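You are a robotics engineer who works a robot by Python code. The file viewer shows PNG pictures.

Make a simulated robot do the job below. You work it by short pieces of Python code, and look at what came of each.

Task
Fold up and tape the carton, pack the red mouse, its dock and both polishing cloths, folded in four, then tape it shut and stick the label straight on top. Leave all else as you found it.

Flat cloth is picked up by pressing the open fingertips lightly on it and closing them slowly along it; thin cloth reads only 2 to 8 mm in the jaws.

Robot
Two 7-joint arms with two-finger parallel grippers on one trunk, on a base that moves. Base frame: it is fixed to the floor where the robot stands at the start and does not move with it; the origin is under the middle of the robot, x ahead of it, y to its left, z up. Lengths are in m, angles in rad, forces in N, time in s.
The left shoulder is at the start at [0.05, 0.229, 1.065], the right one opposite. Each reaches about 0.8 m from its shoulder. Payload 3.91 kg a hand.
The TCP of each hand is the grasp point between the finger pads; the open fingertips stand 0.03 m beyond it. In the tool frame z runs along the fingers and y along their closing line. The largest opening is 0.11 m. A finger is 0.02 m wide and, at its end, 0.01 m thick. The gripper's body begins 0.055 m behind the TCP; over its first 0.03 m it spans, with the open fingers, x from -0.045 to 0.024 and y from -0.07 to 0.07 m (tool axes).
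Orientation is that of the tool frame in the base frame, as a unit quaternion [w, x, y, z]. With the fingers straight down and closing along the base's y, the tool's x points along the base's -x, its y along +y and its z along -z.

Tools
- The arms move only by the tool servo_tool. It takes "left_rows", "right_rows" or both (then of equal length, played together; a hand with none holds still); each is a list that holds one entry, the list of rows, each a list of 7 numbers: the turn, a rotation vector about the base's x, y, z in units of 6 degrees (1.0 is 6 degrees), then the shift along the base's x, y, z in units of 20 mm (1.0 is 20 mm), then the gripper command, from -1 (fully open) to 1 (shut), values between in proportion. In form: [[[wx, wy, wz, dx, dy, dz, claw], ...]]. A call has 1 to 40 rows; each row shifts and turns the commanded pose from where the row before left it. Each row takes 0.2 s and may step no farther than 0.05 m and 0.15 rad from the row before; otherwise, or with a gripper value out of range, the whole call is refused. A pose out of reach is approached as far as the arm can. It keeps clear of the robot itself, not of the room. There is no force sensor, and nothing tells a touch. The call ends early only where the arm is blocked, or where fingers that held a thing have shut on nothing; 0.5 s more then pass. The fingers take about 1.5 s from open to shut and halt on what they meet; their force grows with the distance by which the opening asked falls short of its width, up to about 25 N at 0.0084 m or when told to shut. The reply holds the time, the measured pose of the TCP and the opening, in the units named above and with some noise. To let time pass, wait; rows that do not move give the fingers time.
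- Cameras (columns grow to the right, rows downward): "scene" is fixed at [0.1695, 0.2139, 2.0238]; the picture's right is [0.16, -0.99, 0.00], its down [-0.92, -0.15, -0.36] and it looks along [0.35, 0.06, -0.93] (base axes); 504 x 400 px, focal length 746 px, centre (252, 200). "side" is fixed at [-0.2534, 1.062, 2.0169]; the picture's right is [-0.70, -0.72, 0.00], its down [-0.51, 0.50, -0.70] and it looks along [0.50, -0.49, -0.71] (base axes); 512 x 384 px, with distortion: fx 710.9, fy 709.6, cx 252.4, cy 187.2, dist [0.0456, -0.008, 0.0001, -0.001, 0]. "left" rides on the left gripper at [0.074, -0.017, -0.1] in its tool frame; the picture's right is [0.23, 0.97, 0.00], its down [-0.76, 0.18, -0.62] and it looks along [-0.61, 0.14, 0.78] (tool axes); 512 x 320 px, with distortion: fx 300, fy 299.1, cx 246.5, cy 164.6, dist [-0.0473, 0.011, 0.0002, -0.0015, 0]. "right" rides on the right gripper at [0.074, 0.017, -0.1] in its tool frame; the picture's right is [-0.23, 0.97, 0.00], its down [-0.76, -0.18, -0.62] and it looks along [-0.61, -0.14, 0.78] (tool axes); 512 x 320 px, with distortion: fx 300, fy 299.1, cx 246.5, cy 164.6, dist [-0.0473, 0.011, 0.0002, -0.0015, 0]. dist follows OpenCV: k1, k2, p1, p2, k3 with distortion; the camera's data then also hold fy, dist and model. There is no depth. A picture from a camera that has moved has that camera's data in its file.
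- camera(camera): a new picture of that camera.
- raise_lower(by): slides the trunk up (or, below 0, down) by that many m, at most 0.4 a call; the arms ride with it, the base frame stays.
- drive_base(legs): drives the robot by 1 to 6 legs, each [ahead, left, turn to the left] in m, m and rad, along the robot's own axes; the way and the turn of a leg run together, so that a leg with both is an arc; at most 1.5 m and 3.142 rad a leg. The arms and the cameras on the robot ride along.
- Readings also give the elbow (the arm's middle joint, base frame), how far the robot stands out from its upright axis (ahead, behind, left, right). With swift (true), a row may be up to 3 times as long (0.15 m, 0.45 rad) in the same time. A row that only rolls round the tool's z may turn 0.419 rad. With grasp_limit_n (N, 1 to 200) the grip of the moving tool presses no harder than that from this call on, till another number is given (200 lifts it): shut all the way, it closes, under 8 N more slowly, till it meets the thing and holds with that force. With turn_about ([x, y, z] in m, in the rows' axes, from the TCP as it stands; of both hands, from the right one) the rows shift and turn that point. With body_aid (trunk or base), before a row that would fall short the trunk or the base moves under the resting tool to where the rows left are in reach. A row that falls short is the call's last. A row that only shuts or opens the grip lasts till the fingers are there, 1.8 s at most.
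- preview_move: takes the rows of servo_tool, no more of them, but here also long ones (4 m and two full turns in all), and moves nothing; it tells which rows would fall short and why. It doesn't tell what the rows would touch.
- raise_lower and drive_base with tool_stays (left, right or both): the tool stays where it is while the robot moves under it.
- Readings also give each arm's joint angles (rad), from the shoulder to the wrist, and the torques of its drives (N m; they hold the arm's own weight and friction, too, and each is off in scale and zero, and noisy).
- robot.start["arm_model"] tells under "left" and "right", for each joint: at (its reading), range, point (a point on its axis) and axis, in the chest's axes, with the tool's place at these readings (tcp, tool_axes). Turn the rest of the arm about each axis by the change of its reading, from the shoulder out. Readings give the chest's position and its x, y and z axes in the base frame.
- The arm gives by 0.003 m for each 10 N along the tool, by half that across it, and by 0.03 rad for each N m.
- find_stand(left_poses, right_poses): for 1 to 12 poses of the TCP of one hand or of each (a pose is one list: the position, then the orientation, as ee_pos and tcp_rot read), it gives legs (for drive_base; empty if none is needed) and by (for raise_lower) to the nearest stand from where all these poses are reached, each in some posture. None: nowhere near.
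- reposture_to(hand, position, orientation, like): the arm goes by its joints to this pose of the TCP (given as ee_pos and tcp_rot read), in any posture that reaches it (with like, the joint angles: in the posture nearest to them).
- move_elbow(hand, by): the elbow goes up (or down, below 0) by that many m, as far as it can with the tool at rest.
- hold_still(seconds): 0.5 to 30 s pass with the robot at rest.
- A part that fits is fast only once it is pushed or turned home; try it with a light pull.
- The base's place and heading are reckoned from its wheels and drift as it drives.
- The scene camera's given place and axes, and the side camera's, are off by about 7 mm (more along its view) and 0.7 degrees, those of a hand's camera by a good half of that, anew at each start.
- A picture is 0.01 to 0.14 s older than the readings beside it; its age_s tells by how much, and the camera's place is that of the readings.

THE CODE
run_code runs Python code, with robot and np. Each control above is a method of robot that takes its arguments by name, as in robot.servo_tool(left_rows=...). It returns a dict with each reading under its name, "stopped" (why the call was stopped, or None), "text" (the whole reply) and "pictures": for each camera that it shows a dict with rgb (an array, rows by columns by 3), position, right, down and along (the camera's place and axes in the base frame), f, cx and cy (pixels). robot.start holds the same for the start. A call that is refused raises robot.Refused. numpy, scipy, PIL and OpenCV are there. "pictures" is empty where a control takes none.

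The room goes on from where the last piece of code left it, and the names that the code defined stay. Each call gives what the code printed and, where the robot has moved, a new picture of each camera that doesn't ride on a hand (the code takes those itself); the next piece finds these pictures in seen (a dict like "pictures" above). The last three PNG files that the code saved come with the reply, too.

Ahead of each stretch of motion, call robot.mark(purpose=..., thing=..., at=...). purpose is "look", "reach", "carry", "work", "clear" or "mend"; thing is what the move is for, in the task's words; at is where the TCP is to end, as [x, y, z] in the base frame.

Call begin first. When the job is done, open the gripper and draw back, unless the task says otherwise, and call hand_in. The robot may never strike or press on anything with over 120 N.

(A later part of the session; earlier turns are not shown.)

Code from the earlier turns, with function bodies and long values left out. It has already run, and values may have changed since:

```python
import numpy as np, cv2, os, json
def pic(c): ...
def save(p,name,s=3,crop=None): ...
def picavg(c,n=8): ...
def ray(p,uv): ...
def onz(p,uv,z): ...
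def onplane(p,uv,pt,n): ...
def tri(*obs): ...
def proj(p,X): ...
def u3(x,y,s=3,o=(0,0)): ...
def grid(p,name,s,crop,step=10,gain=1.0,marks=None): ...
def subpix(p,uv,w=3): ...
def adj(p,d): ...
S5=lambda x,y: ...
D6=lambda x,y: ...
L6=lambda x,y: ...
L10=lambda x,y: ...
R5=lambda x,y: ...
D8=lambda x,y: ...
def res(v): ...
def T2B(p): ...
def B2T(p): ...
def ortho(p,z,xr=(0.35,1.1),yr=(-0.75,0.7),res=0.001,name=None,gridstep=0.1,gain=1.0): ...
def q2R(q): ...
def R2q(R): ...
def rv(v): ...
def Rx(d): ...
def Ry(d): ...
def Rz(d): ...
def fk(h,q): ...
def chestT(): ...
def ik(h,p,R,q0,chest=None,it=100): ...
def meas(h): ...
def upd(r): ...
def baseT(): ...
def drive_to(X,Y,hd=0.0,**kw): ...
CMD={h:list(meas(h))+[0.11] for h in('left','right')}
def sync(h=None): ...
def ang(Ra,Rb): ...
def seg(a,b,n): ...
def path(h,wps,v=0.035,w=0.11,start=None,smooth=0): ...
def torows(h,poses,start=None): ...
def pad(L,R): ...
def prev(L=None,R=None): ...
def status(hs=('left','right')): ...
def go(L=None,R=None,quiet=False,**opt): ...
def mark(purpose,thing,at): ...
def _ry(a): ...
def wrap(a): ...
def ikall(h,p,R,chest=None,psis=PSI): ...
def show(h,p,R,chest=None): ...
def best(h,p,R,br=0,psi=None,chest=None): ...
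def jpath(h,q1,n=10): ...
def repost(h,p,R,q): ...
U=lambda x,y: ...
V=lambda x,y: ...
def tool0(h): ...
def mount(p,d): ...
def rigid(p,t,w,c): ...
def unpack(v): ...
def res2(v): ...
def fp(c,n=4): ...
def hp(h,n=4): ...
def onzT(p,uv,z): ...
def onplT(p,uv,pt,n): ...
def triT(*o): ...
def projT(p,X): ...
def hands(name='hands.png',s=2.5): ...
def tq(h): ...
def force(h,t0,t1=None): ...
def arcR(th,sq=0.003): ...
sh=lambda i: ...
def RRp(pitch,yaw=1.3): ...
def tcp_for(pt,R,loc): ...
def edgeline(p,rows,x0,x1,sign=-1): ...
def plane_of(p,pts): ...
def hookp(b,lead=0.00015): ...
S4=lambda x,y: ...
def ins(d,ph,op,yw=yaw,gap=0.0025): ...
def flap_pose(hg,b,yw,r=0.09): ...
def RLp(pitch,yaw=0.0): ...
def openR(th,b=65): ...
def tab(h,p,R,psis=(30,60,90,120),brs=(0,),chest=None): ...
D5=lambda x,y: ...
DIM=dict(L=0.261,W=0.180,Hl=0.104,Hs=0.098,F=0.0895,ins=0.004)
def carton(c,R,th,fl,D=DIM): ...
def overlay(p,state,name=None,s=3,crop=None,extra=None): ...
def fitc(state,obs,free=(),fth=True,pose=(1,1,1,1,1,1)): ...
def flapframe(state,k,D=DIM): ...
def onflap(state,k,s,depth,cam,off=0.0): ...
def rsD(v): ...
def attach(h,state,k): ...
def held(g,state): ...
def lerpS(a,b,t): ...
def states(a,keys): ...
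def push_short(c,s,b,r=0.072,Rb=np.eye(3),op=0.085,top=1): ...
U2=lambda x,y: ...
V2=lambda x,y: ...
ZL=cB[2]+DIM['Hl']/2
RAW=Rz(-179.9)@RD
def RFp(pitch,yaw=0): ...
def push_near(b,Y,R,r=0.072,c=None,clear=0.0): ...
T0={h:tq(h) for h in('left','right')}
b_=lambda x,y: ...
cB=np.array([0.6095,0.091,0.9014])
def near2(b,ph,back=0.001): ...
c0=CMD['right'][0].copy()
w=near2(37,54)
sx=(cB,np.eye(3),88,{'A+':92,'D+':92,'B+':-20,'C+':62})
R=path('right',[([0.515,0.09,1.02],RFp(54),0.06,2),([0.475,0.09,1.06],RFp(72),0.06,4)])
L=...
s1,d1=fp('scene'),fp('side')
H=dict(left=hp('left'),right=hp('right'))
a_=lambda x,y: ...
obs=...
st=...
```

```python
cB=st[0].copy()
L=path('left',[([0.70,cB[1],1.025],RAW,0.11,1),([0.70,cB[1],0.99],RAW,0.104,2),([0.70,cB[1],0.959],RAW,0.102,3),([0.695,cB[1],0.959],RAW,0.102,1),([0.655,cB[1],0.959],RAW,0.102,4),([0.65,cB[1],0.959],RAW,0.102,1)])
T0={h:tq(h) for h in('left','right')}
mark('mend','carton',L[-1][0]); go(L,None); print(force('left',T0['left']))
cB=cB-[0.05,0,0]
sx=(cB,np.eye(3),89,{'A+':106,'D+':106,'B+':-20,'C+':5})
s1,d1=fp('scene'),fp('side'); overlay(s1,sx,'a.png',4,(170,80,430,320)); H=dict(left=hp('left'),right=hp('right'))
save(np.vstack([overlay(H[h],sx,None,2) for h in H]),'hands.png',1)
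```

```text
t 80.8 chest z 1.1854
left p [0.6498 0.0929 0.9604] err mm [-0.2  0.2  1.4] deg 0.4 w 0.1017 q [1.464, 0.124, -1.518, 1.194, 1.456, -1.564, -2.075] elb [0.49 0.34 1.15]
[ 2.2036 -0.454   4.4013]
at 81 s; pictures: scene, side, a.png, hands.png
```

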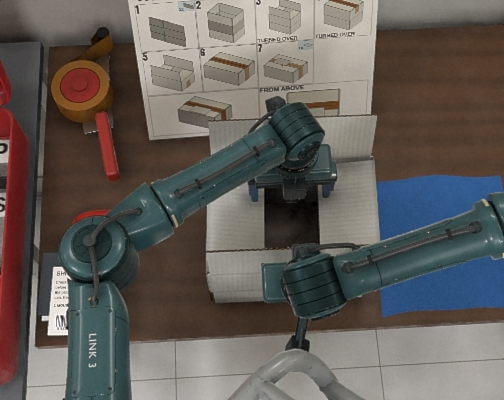

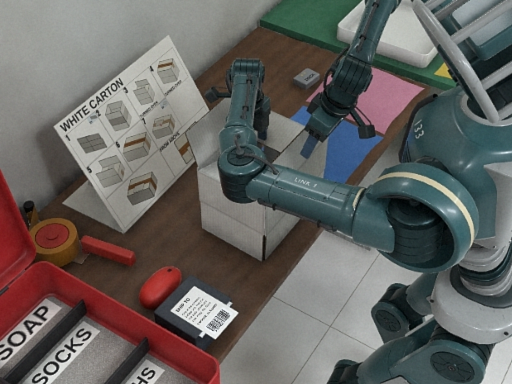

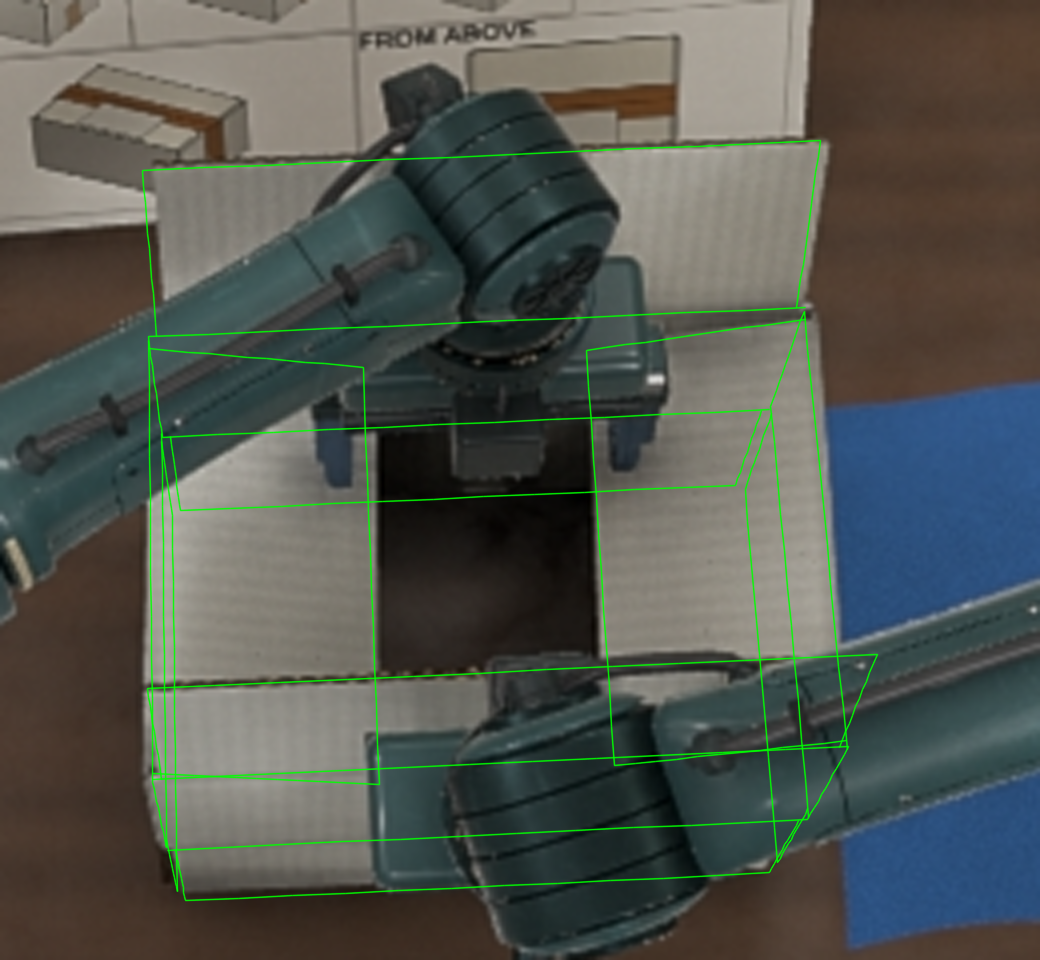

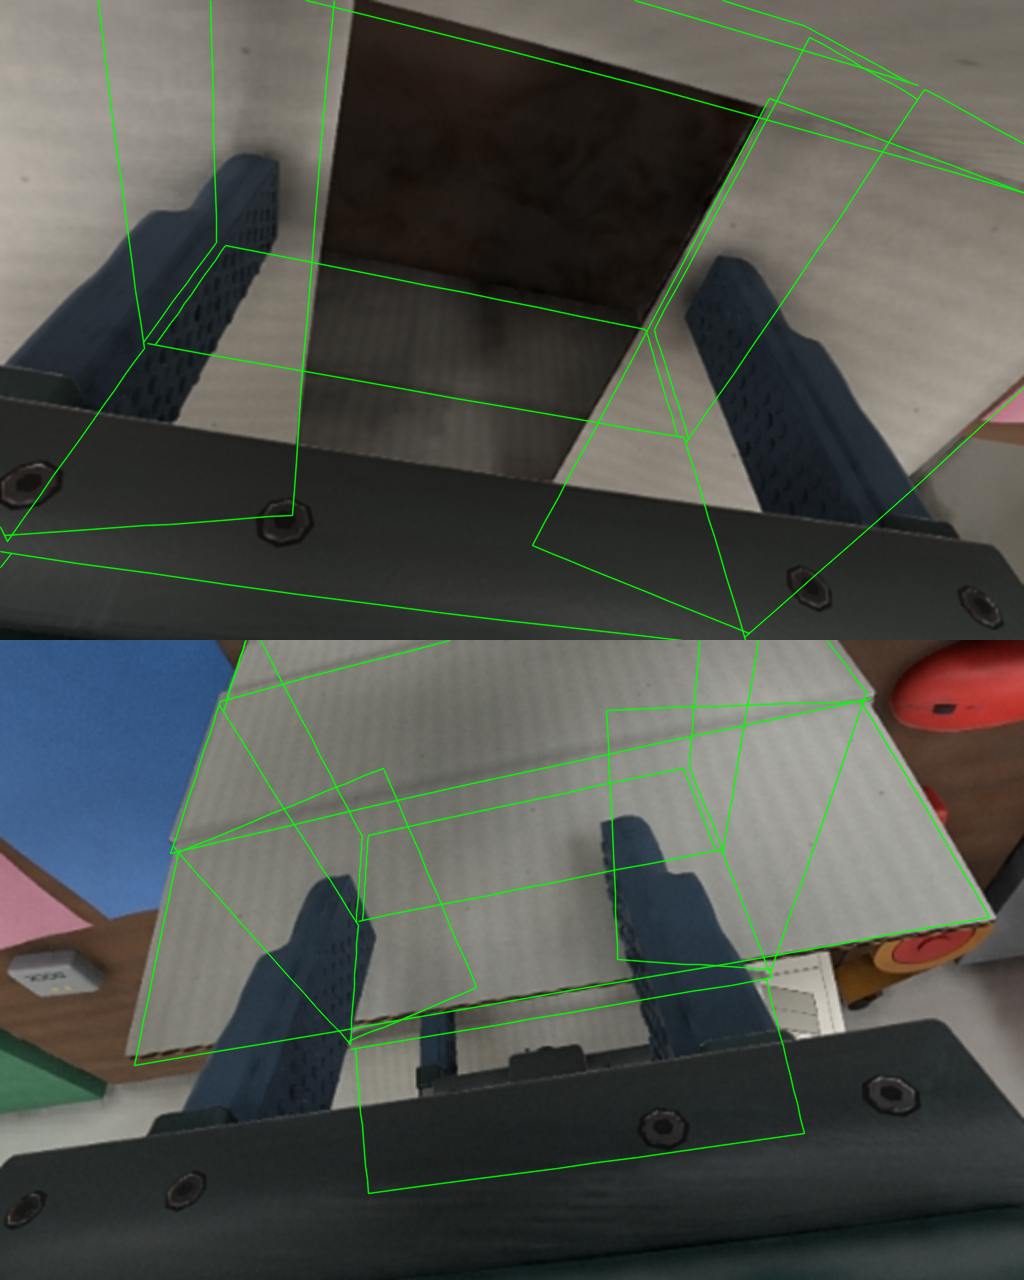

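```python
cB=np.array([0.607,0.0917,0.9014])
def near3(b,ph,ru,Y=0.09,c=None,clear=0.0,op=0.06):
    """ru: radius of the fingertip's upper edge on the flap"""
    c=cB if c is None else c; t=np.radians(b); e=np.array([np.sin(t),0,np.cos(t)]); n=np.array([-np.cos(t),0,np.sin(t)]); R=RFp(ph)
    p=tcp_for(np.array([c[0]-DIM['W']/2,Y,c[2]+DIM['Hl']/2])+ru*e+(0.002+clear)*n,R,[-0.01,0,0.03])
    return (p+n*max(0,-n@(R@[0.02,0,0])),R,op,1)
T0={h:tq(h) for h in('left','right')}
R=path('right',[near3(5,72,0.083,clear=0.004),near3(7,71,0.083),near3(13,69,0.081),near3(21,66,0.079),near3(29,63,0.078),near3(38,60,0.077)])
mark('work','carton flap',R[-1][0]); go(None,R); status(['left'])
for h in T0: print(force(h,T0[h]))
sx=(cB,np.eye(3),89,{'A+':106,'D+':106,'B+':-20,'C+':38})
s1,d1=fp('scene'),fp('side'); overlay(s1,sx,'a.png',4,(170,80,430,320)); overlay(d1,sx,'b.png',4,(170,60,400,290));
```

```text
t 82.4 chest z 1.1858
right p [0.5371 0.0911 1.038 ] err mm [-1.4  1.1  1.2] deg 0.4 w 0.0598 q [1.979, 0.258, -1.881, 2.066, 1.314, -1.332, 1.861] elb [ 0.46 -0.19  1.3 ]
left p [0.651  0.0935 0.9612] err mm [1.  0.8 2.2] deg 0.6 w 0.1015 q [1.464, 0.124, -1.517, 1.19, 1.454, -1.562, -2.077] elb [0.49 0.34 1.15]
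[ 3.1188  0.3821 -0.0077]
[-6.466  -0.1956  1.9327]
at 82 s; pictures: scene, side, a.png, b.png
```

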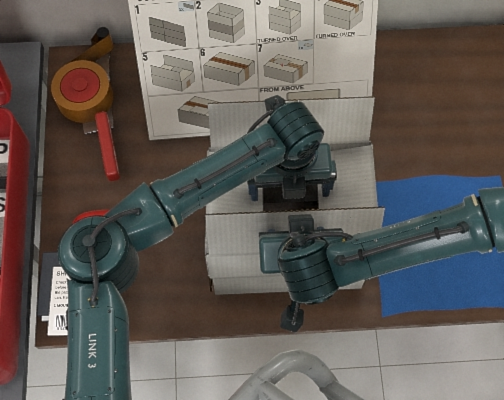

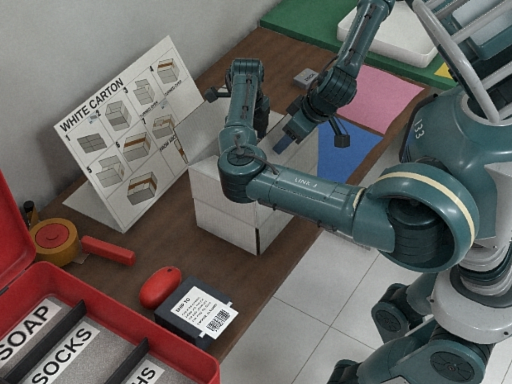

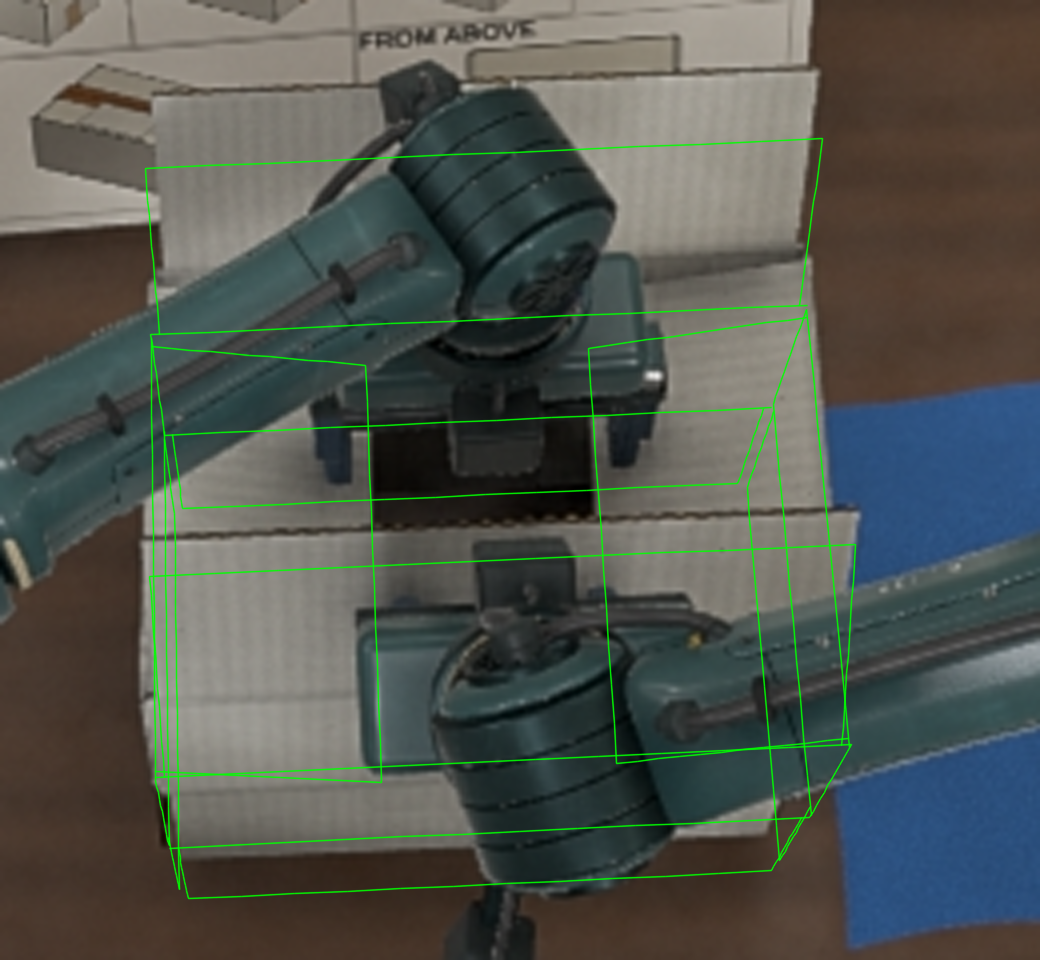

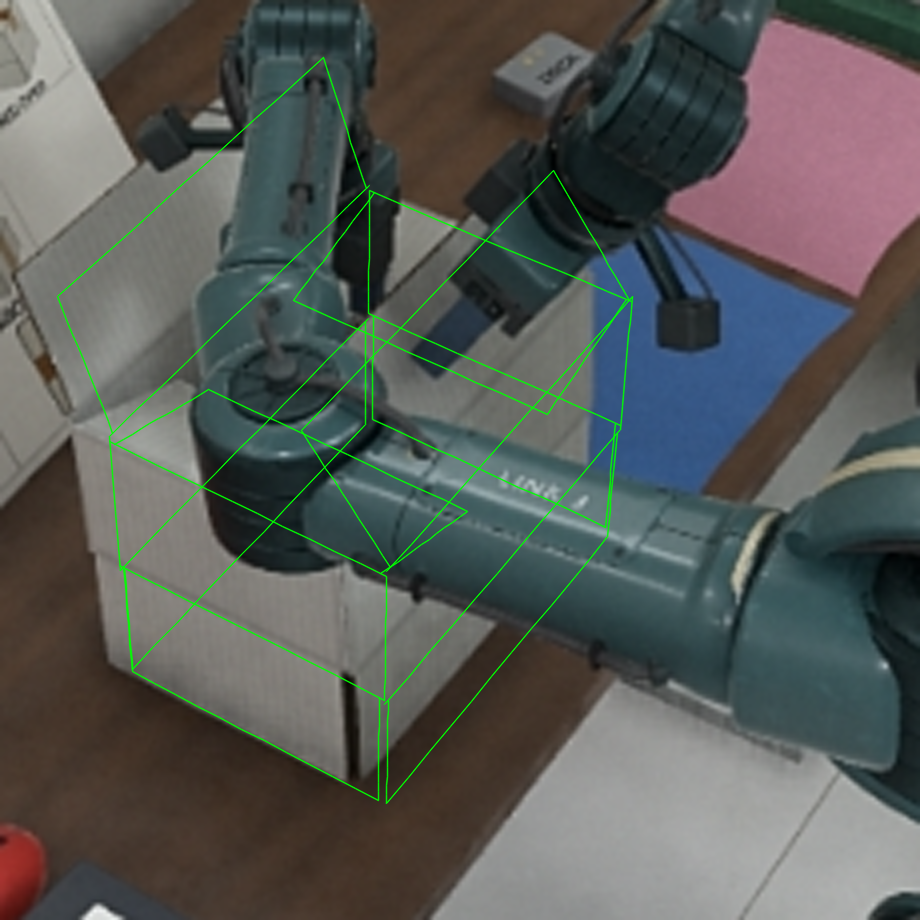

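```python
H=dict(left=hp('left'),right=hp('right'))
save(np.vstack([H[h]['rgb'] for h in H]),'hands.png',2.5)
save(d1,'b.png',8,(180,110,340,270))
print(tq('left'),T0['left'],tq('right'),T0['right'])
```

```text
[13.15 -2.64  5.2   1.82  0.77 -0.67 -0.04] [13.69 -1.17  5.7   1.06  0.25 -0.35  0.02] [10.21  1.44  5.73 -2.82 -1.31 -0.1   0.06] [ 9.84  0.37  6.62 -1.15 -0.32  0.15 -0.01]
at 82 s; pictures: hands.png, b.png
```

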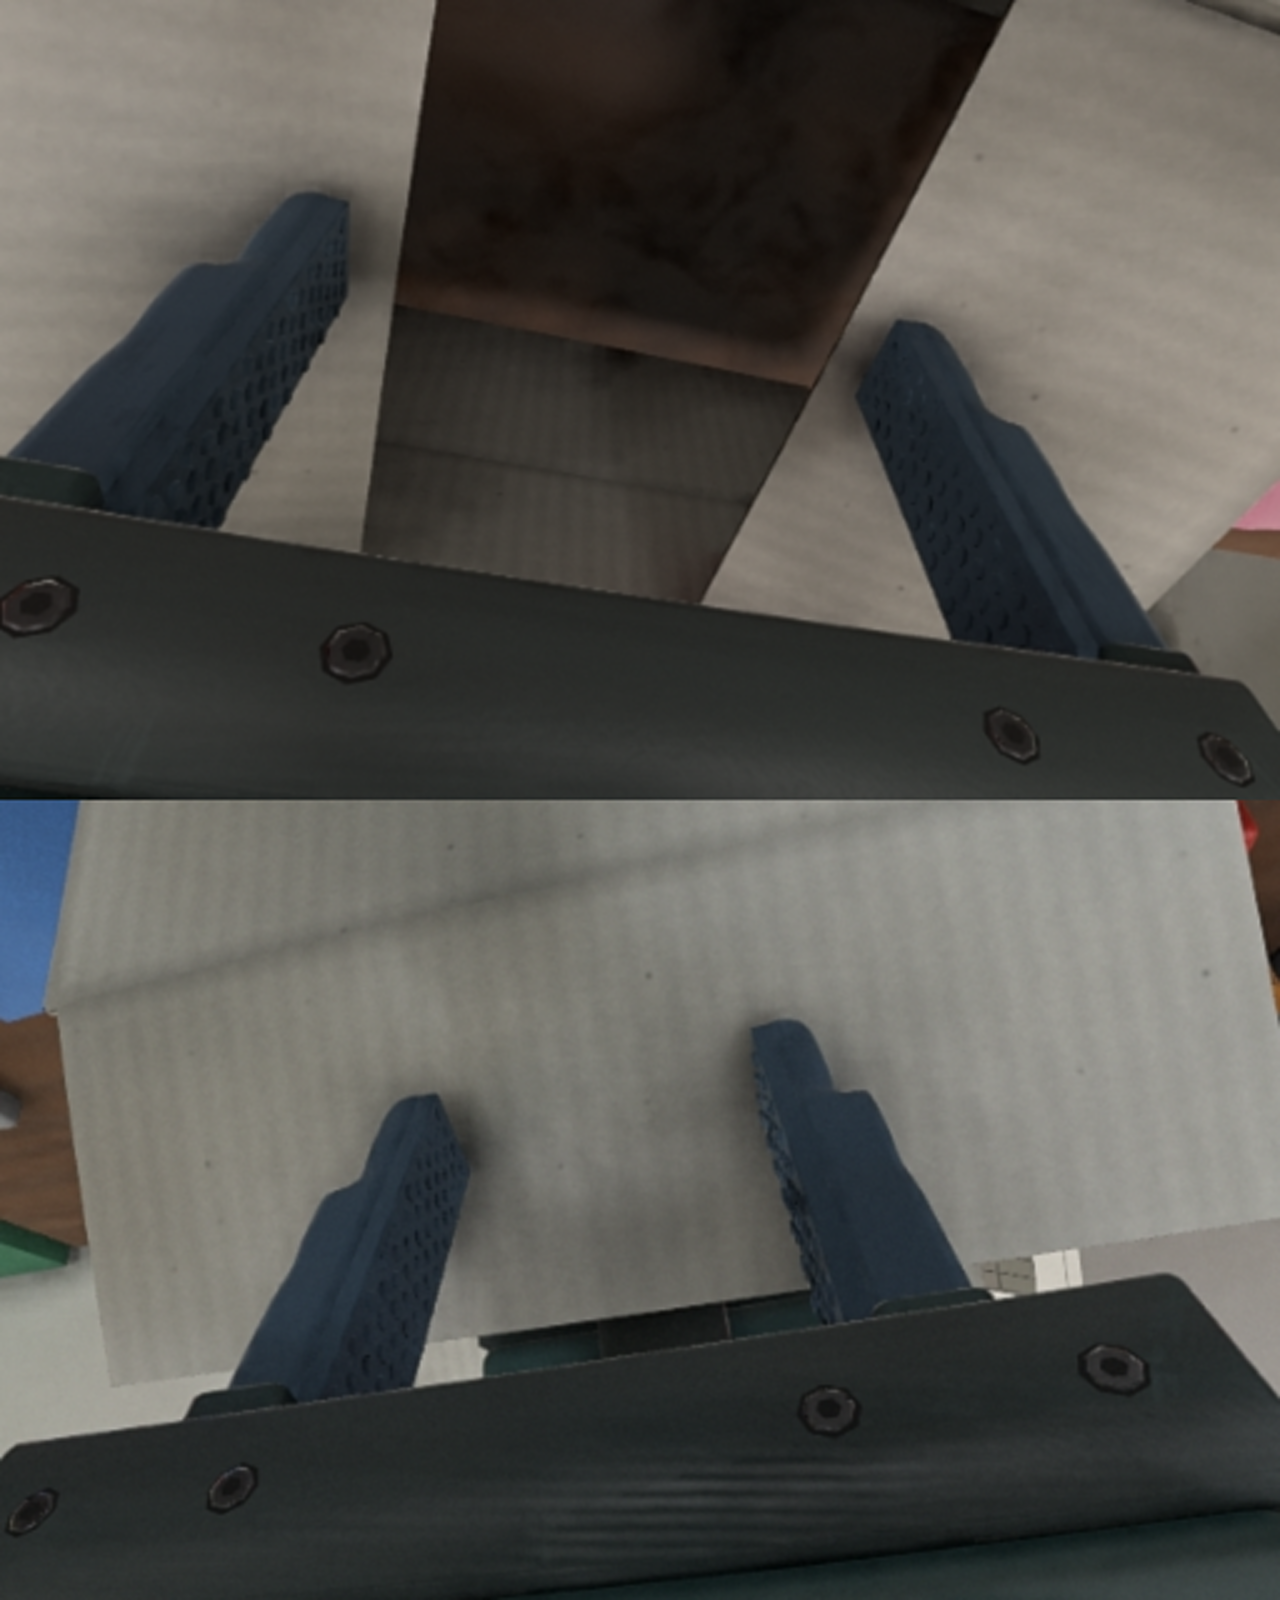

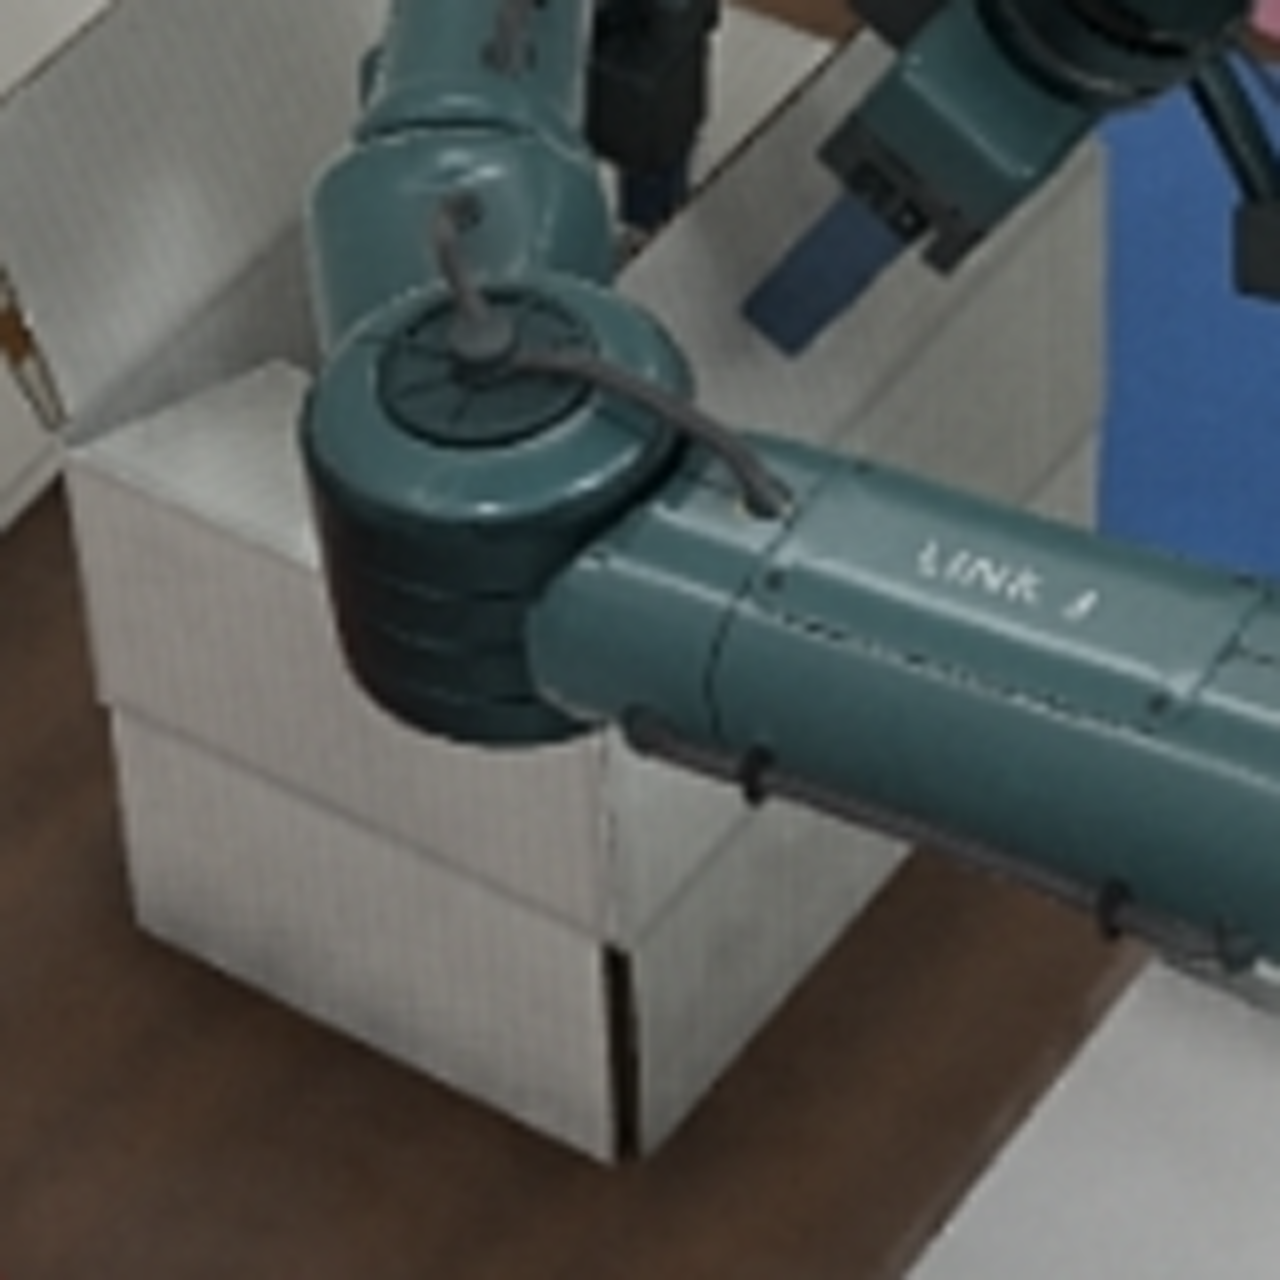

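```python
R=path('right',[([0.522,0.091,1.04],RFp(60),0.06,1),([0.51,0.091,1.06],RFp(60),0.06,1),([0.518,0.091,1.085],RFp(60),0.06,2)])
L=path('left',[(None,None,None,2),([0.65,0.0927,0.974],RAW,0.102,2)])
mark('mend','carton flap',R[-1][0]); go(L,R)
s1,d1=fp('scene'),fp('side'); save(s1,'a.png',5,(170,70,430,310)); H=dict(left=hp('left'),right=hp('right'))
save(np.vstack([H[h]['rgb'] for h in H]),'hands.png',2)
```

```text
t 84.2 chest z 1.1849
left p [0.6491 0.0926 0.9747] err mm [-0.9 -0.1  0.7] deg 0.4 w 0.1012 q [1.485, 0.124, -1.501, 1.197, 1.47, -1.593, -2.072] elb [0.49 0.34 1.16]
right p [0.5182 0.0914 1.085 ] err mm [0.2 0.4 0. ] deg 0.3 w 0.0598 q [2.075, 0.276, -1.785, 2.1, 1.449, -1.395, 1.841] elb [ 0.45 -0.2   1.33]
at 84 s; pictures: scene, side, a.png, hands.png
```

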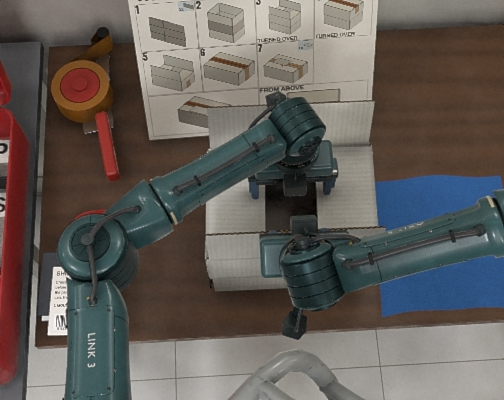

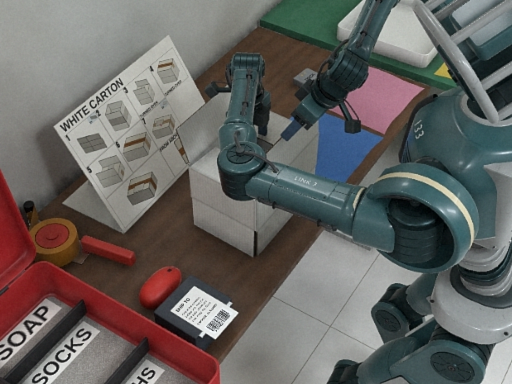

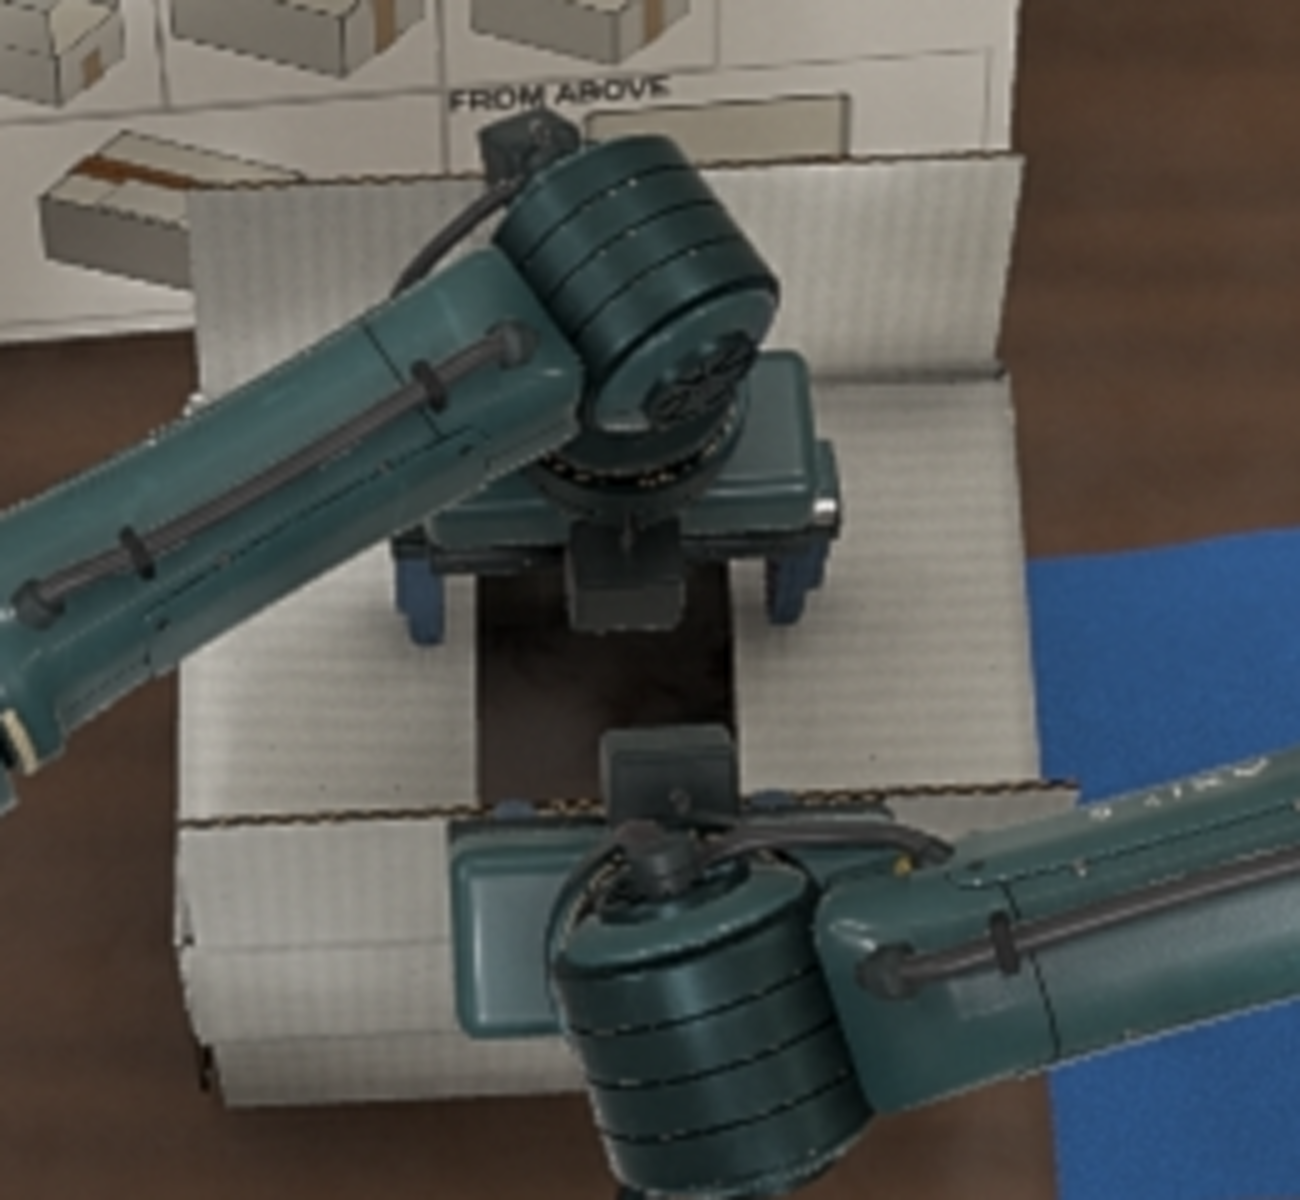

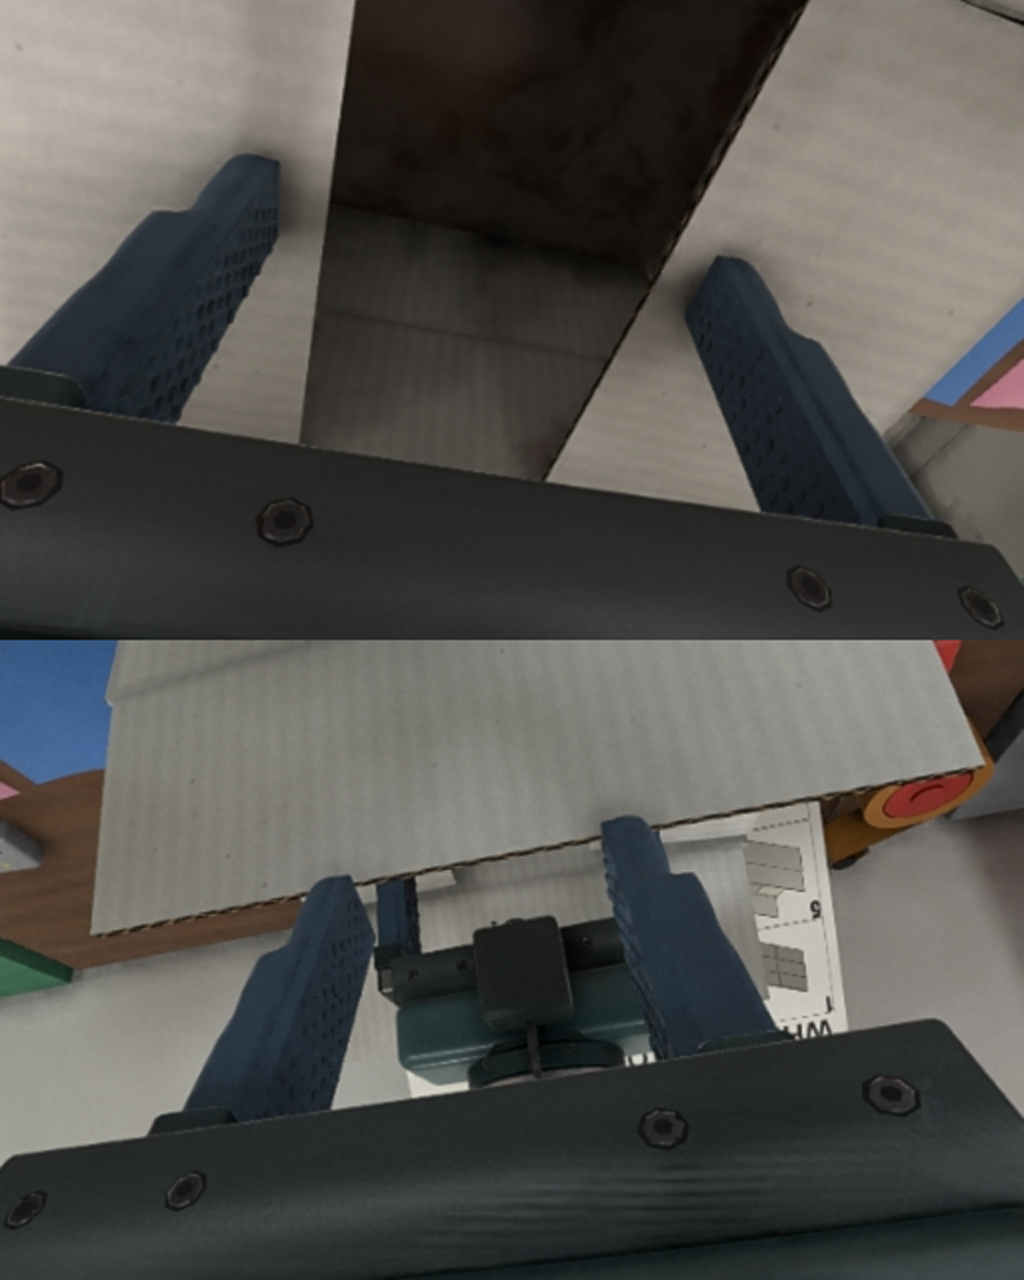

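```python
obs=[(s1,'C+At',a_(180,824)),(s1,'C+Dt',a_(1078,785)),(s1,'C-At',a_(225,1106)),(s1,'B+At',a_(188,190)),(s1,'B+Dt',a_(1024,155)),(s1,'C+Ah',a_(188,948)),
(H['right'],'C+At',V2(984,767)),(H['right'],'C+Dt',V2(93,935)),(H['right'],'C+Dw',V2(106,700))]
st=fitc((np.array([0.625,0.091,0.9014]),np.eye(3),88,{'A+':95,'D+':95,'B+':-20,'C+':5}),obs,free=('B+','C+'),pose=(1,1,0,0,0,1))
P,_=carton(*st); print((P['C+At']+P['C+Dt'])/2, triT((s1,a_(180,824)),(H['right'],V2(984,767))),triT((s1,a_(1078,785)),(H['right'],V2(93,935))))
def edge_near(b,ph,xl=0.0,Y=0.091,c=None,clear=0.0,op=0.06):
    c=cB if c is None else c; t=np.radians(b); e=np.array([np.sin(t),0,np.cos(t)]); n=np.array([-np.cos(t),0,np.sin(t)]); R=RFp(ph)
    p=tcp_for(np.array([c[0]-DIM['W']/2,Y,c[2]+DIM['Hl']/2])+DIM['F']*e+0.0016*n,R,[xl,0,0.03+clear])
    return (p+n*max(0,-n@(R@[0.01-xl,0,0])),R,op,1)
```

```text
c [0.6286 0.0928 0.9014] rot [ 0.   0.  -0.9] th 88.1 {'A+': 95, 'D+': 95, 'B+': np.float64(-21.5), 'C+': np.float64(6.0)} res [1.8 1.6 0.8 1.2 1.  0.6 2.  1.  1.8]
[0.5472 0.097  1.0422] (array([0.547 , 0.2219, 1.045 ]), array([0.0004, 0.0004])) (array([ 0.5471, -0.0316,  1.0412]), array([0.0009, 0.0009]))
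at 84 s; pictures: none, as the robot has not moved
```

```python
cB=st[0].copy(); T0={h:tq(h) for h in('left','right')}
R=path('right',[edge_near(6,60,clear=0.005),edge_near(6,60)]+[edge_near(b,ph,c=cB-[bk,0,0]) for b,ph,bk in((11,60,.001),(18,59,.002),(26,57,.002),(35,54,.003),(44,50,.003),(53,46,.003))])
prev(None,R)
mark('work','carton flap',R[-1][0]); go(None,R); status(['left'])
for h in T0: print(force(h,T0[h]))
sx=(cB,st[1],88,{'A+':95,'D+':95,'B+':-21,'C+':53})
s1,d1=fp('scene'),fp('side'); overlay(s1,sx,'a.png',4,(170,80,430,320)); overlay(d1,sx,'b.png',4,(170,60,400,290)); overlay(hp('right'),sx,'c.png',2);
```

```text
every row is in reach
t 86.4 chest z 1.1851
right p [0.5823 0.0916 1.0329] err mm [-0.9  0.6  1.7] deg 0.6 w 0.0596 q [1.967, 0.22, -1.988, 2.047, 1.002, -1.335, 1.99] elb [ 0.47 -0.18  1.3 ]
left p [0.6488 0.0925 0.9748] err mm [-1.2 -0.2  0.8] deg 0.4 w 0.1013 q [1.484, 0.124, -1.501, 1.197, 1.47, -1.593, -2.072] elb [0.49 0.34 1.16]
[ 0.4898 -0.1422  0.6382]
[1.7039 0.8413 0.8664]
at 86 s; pictures: scene, side, a.png, b.png, c.png
```

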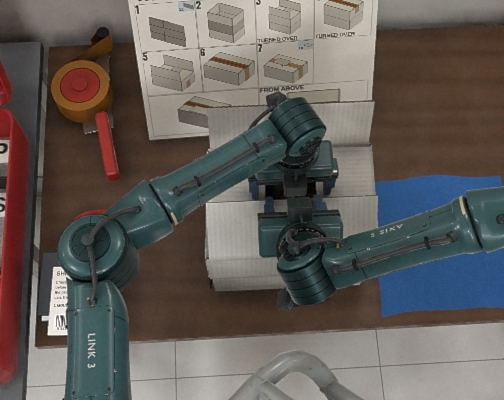

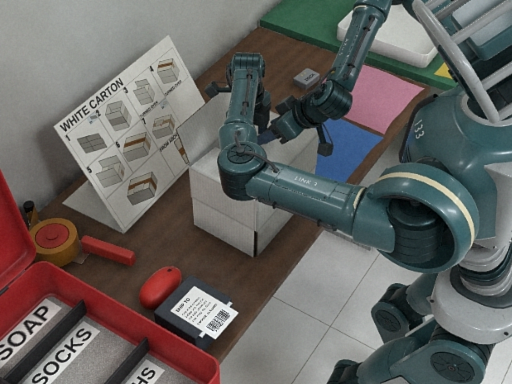

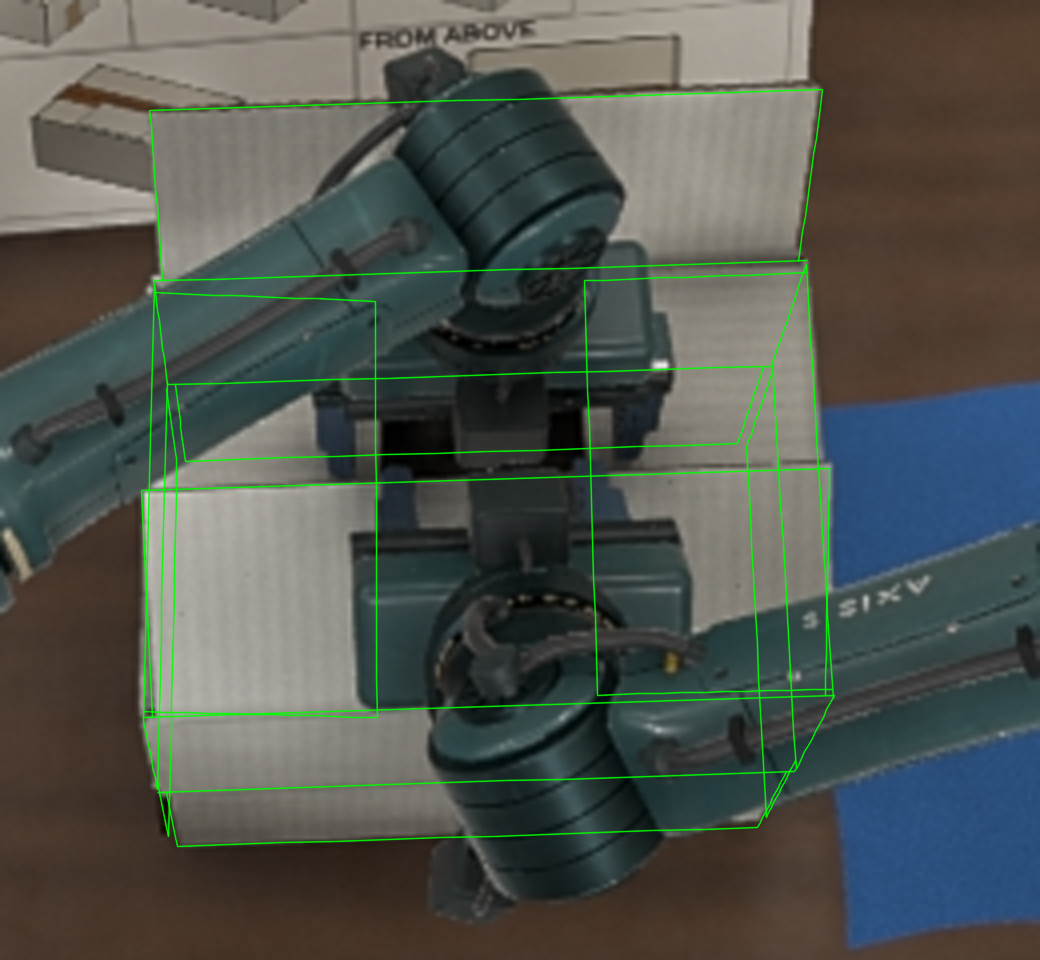

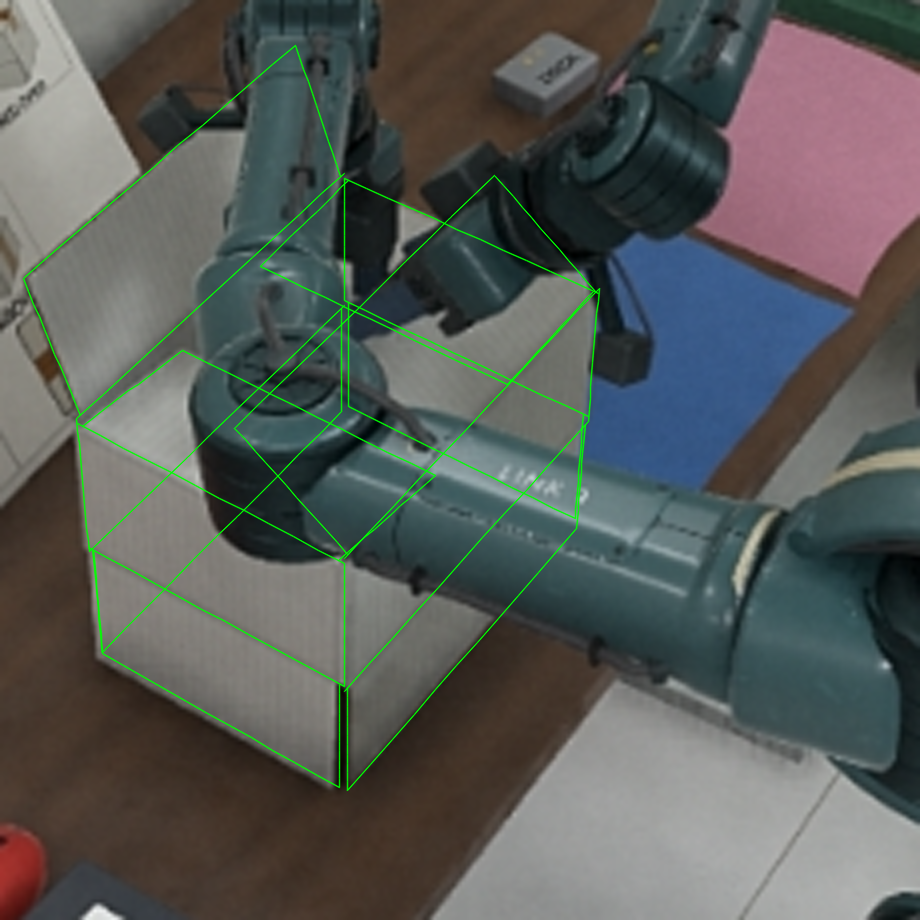

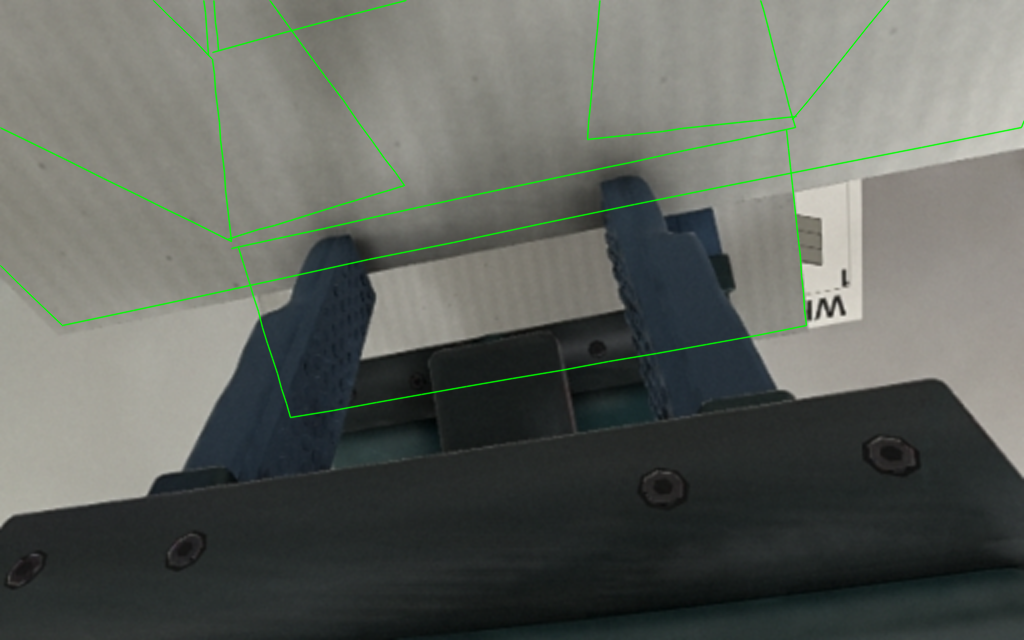

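```python
R=path('right',[edge_near(b,ph,c=cB-[bk,0,0]) for b,ph,bk in((62,43,.003),(72,39,.003),(81,37,.003),(87,36,.003),(90,36,.003))])
T0={h:tq(h) for h in('left','right')}
mark('work','carton flap',R[-1][0]); go(None,R); print(force('right',T0['right']))
def RLa(ph): return Ry(-(90-ph))@RAW
def far(b,ph,d=0.02,Y=0.18,c=None,clear=0.0,op=0.04):
    """left finger's under side on the far flap's edge, d from the tip; later its tip on the face"""
    c=cB if c is None else c; t=np.radians(b); e=np.array([-np.sin(t),0,np.cos(t)]); n=np.array([np.cos(t),0,np.sin(t)]); R=RLa(ph)
    hg=np.array([c[0]+DIM['W']/2,Y,c[2]+DIM['Hl']/2])
    if b<=90-ph: p=tcp_for(hg+DIM['F']*e+0.0016*n,R,[-0.01-clear,0,0.03-d])
    else:
        p=tcp_for(hg+(DIM['F']-d)*e+(0.0016+clear)*n,R,[-0.01,0,0.03]); p=p+n*max(0,-n@(R@[0.02,0,0]))
    return (p,R,op,1)
w=far(-21,55,clear=0.012)
L=path('left',[([0.655,0.093,1.01],RAW,0.10,1),([0.67,0.115,1.07],RLa(84),0.08,2),([0.715,0.16,1.10],RLa(68),0.05,3),([0.755,0.18,1.085],RLa(55),0.04,3),(w[0],w[1],0.04,2)],smooth=1)
L2=path('left',[far(b,ph,d) for b,ph,d in((-21,55,.02),(-14,55,.02),(-4,55,.02),(8,55,.02),(21,55,.02),(35,55,.02),(47,60,.018),(59,67,.016),(70,74,.015),(80,80,.015),(87,85,.015),(90,85,.015))],start=L[-1])
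prev(L+L2,None)
mark('reach','carton flap',L[-1][0]); go(L,None); status(['right'])
sx=(cB,st[1],88,{'A+':88,'D+':88,'B+':-21,'C+':90})
s1,d1=fp('scene'),fp('side'); overlay(s1,sx,'a.png',4,(170,80,430,320)); overlay(hp('left'),sx,'c.png',2);
```

```text
t 87.6 chest z 1.1855
right p [0.5998 0.0916 0.9829] err mm [0.5 0.6 1.7] deg 0.4 w 0.0598 q [1.85, 0.138, -2.142, 2.016, 0.679, -1.388, 2.182] elb [ 0.48 -0.16  1.26]
[ 0.8561  0.0087 -0.4902]
every row is in reach
t 90.3 chest z 1.1844
left p [0.7639 0.1796 1.0572] err mm [-1.  -0.4  0.2] deg 0.2 w 0.0405 q [1.614, 0.365, -1.546, 1.356, 1.082, -1.286, -2.093] elb [0.47 0.42 1.2 ]
right p [0.5999 0.0911 0.9821] err mm [0.6 0.1 0.9] deg 0.4 w 0.0598 q [1.852, 0.14, -2.142, 2.016, 0.679, -1.388, 2.18] elb [ 0.48 -0.16  1.26]
at 90 s; pictures: scene, side, a.png, c.png
```

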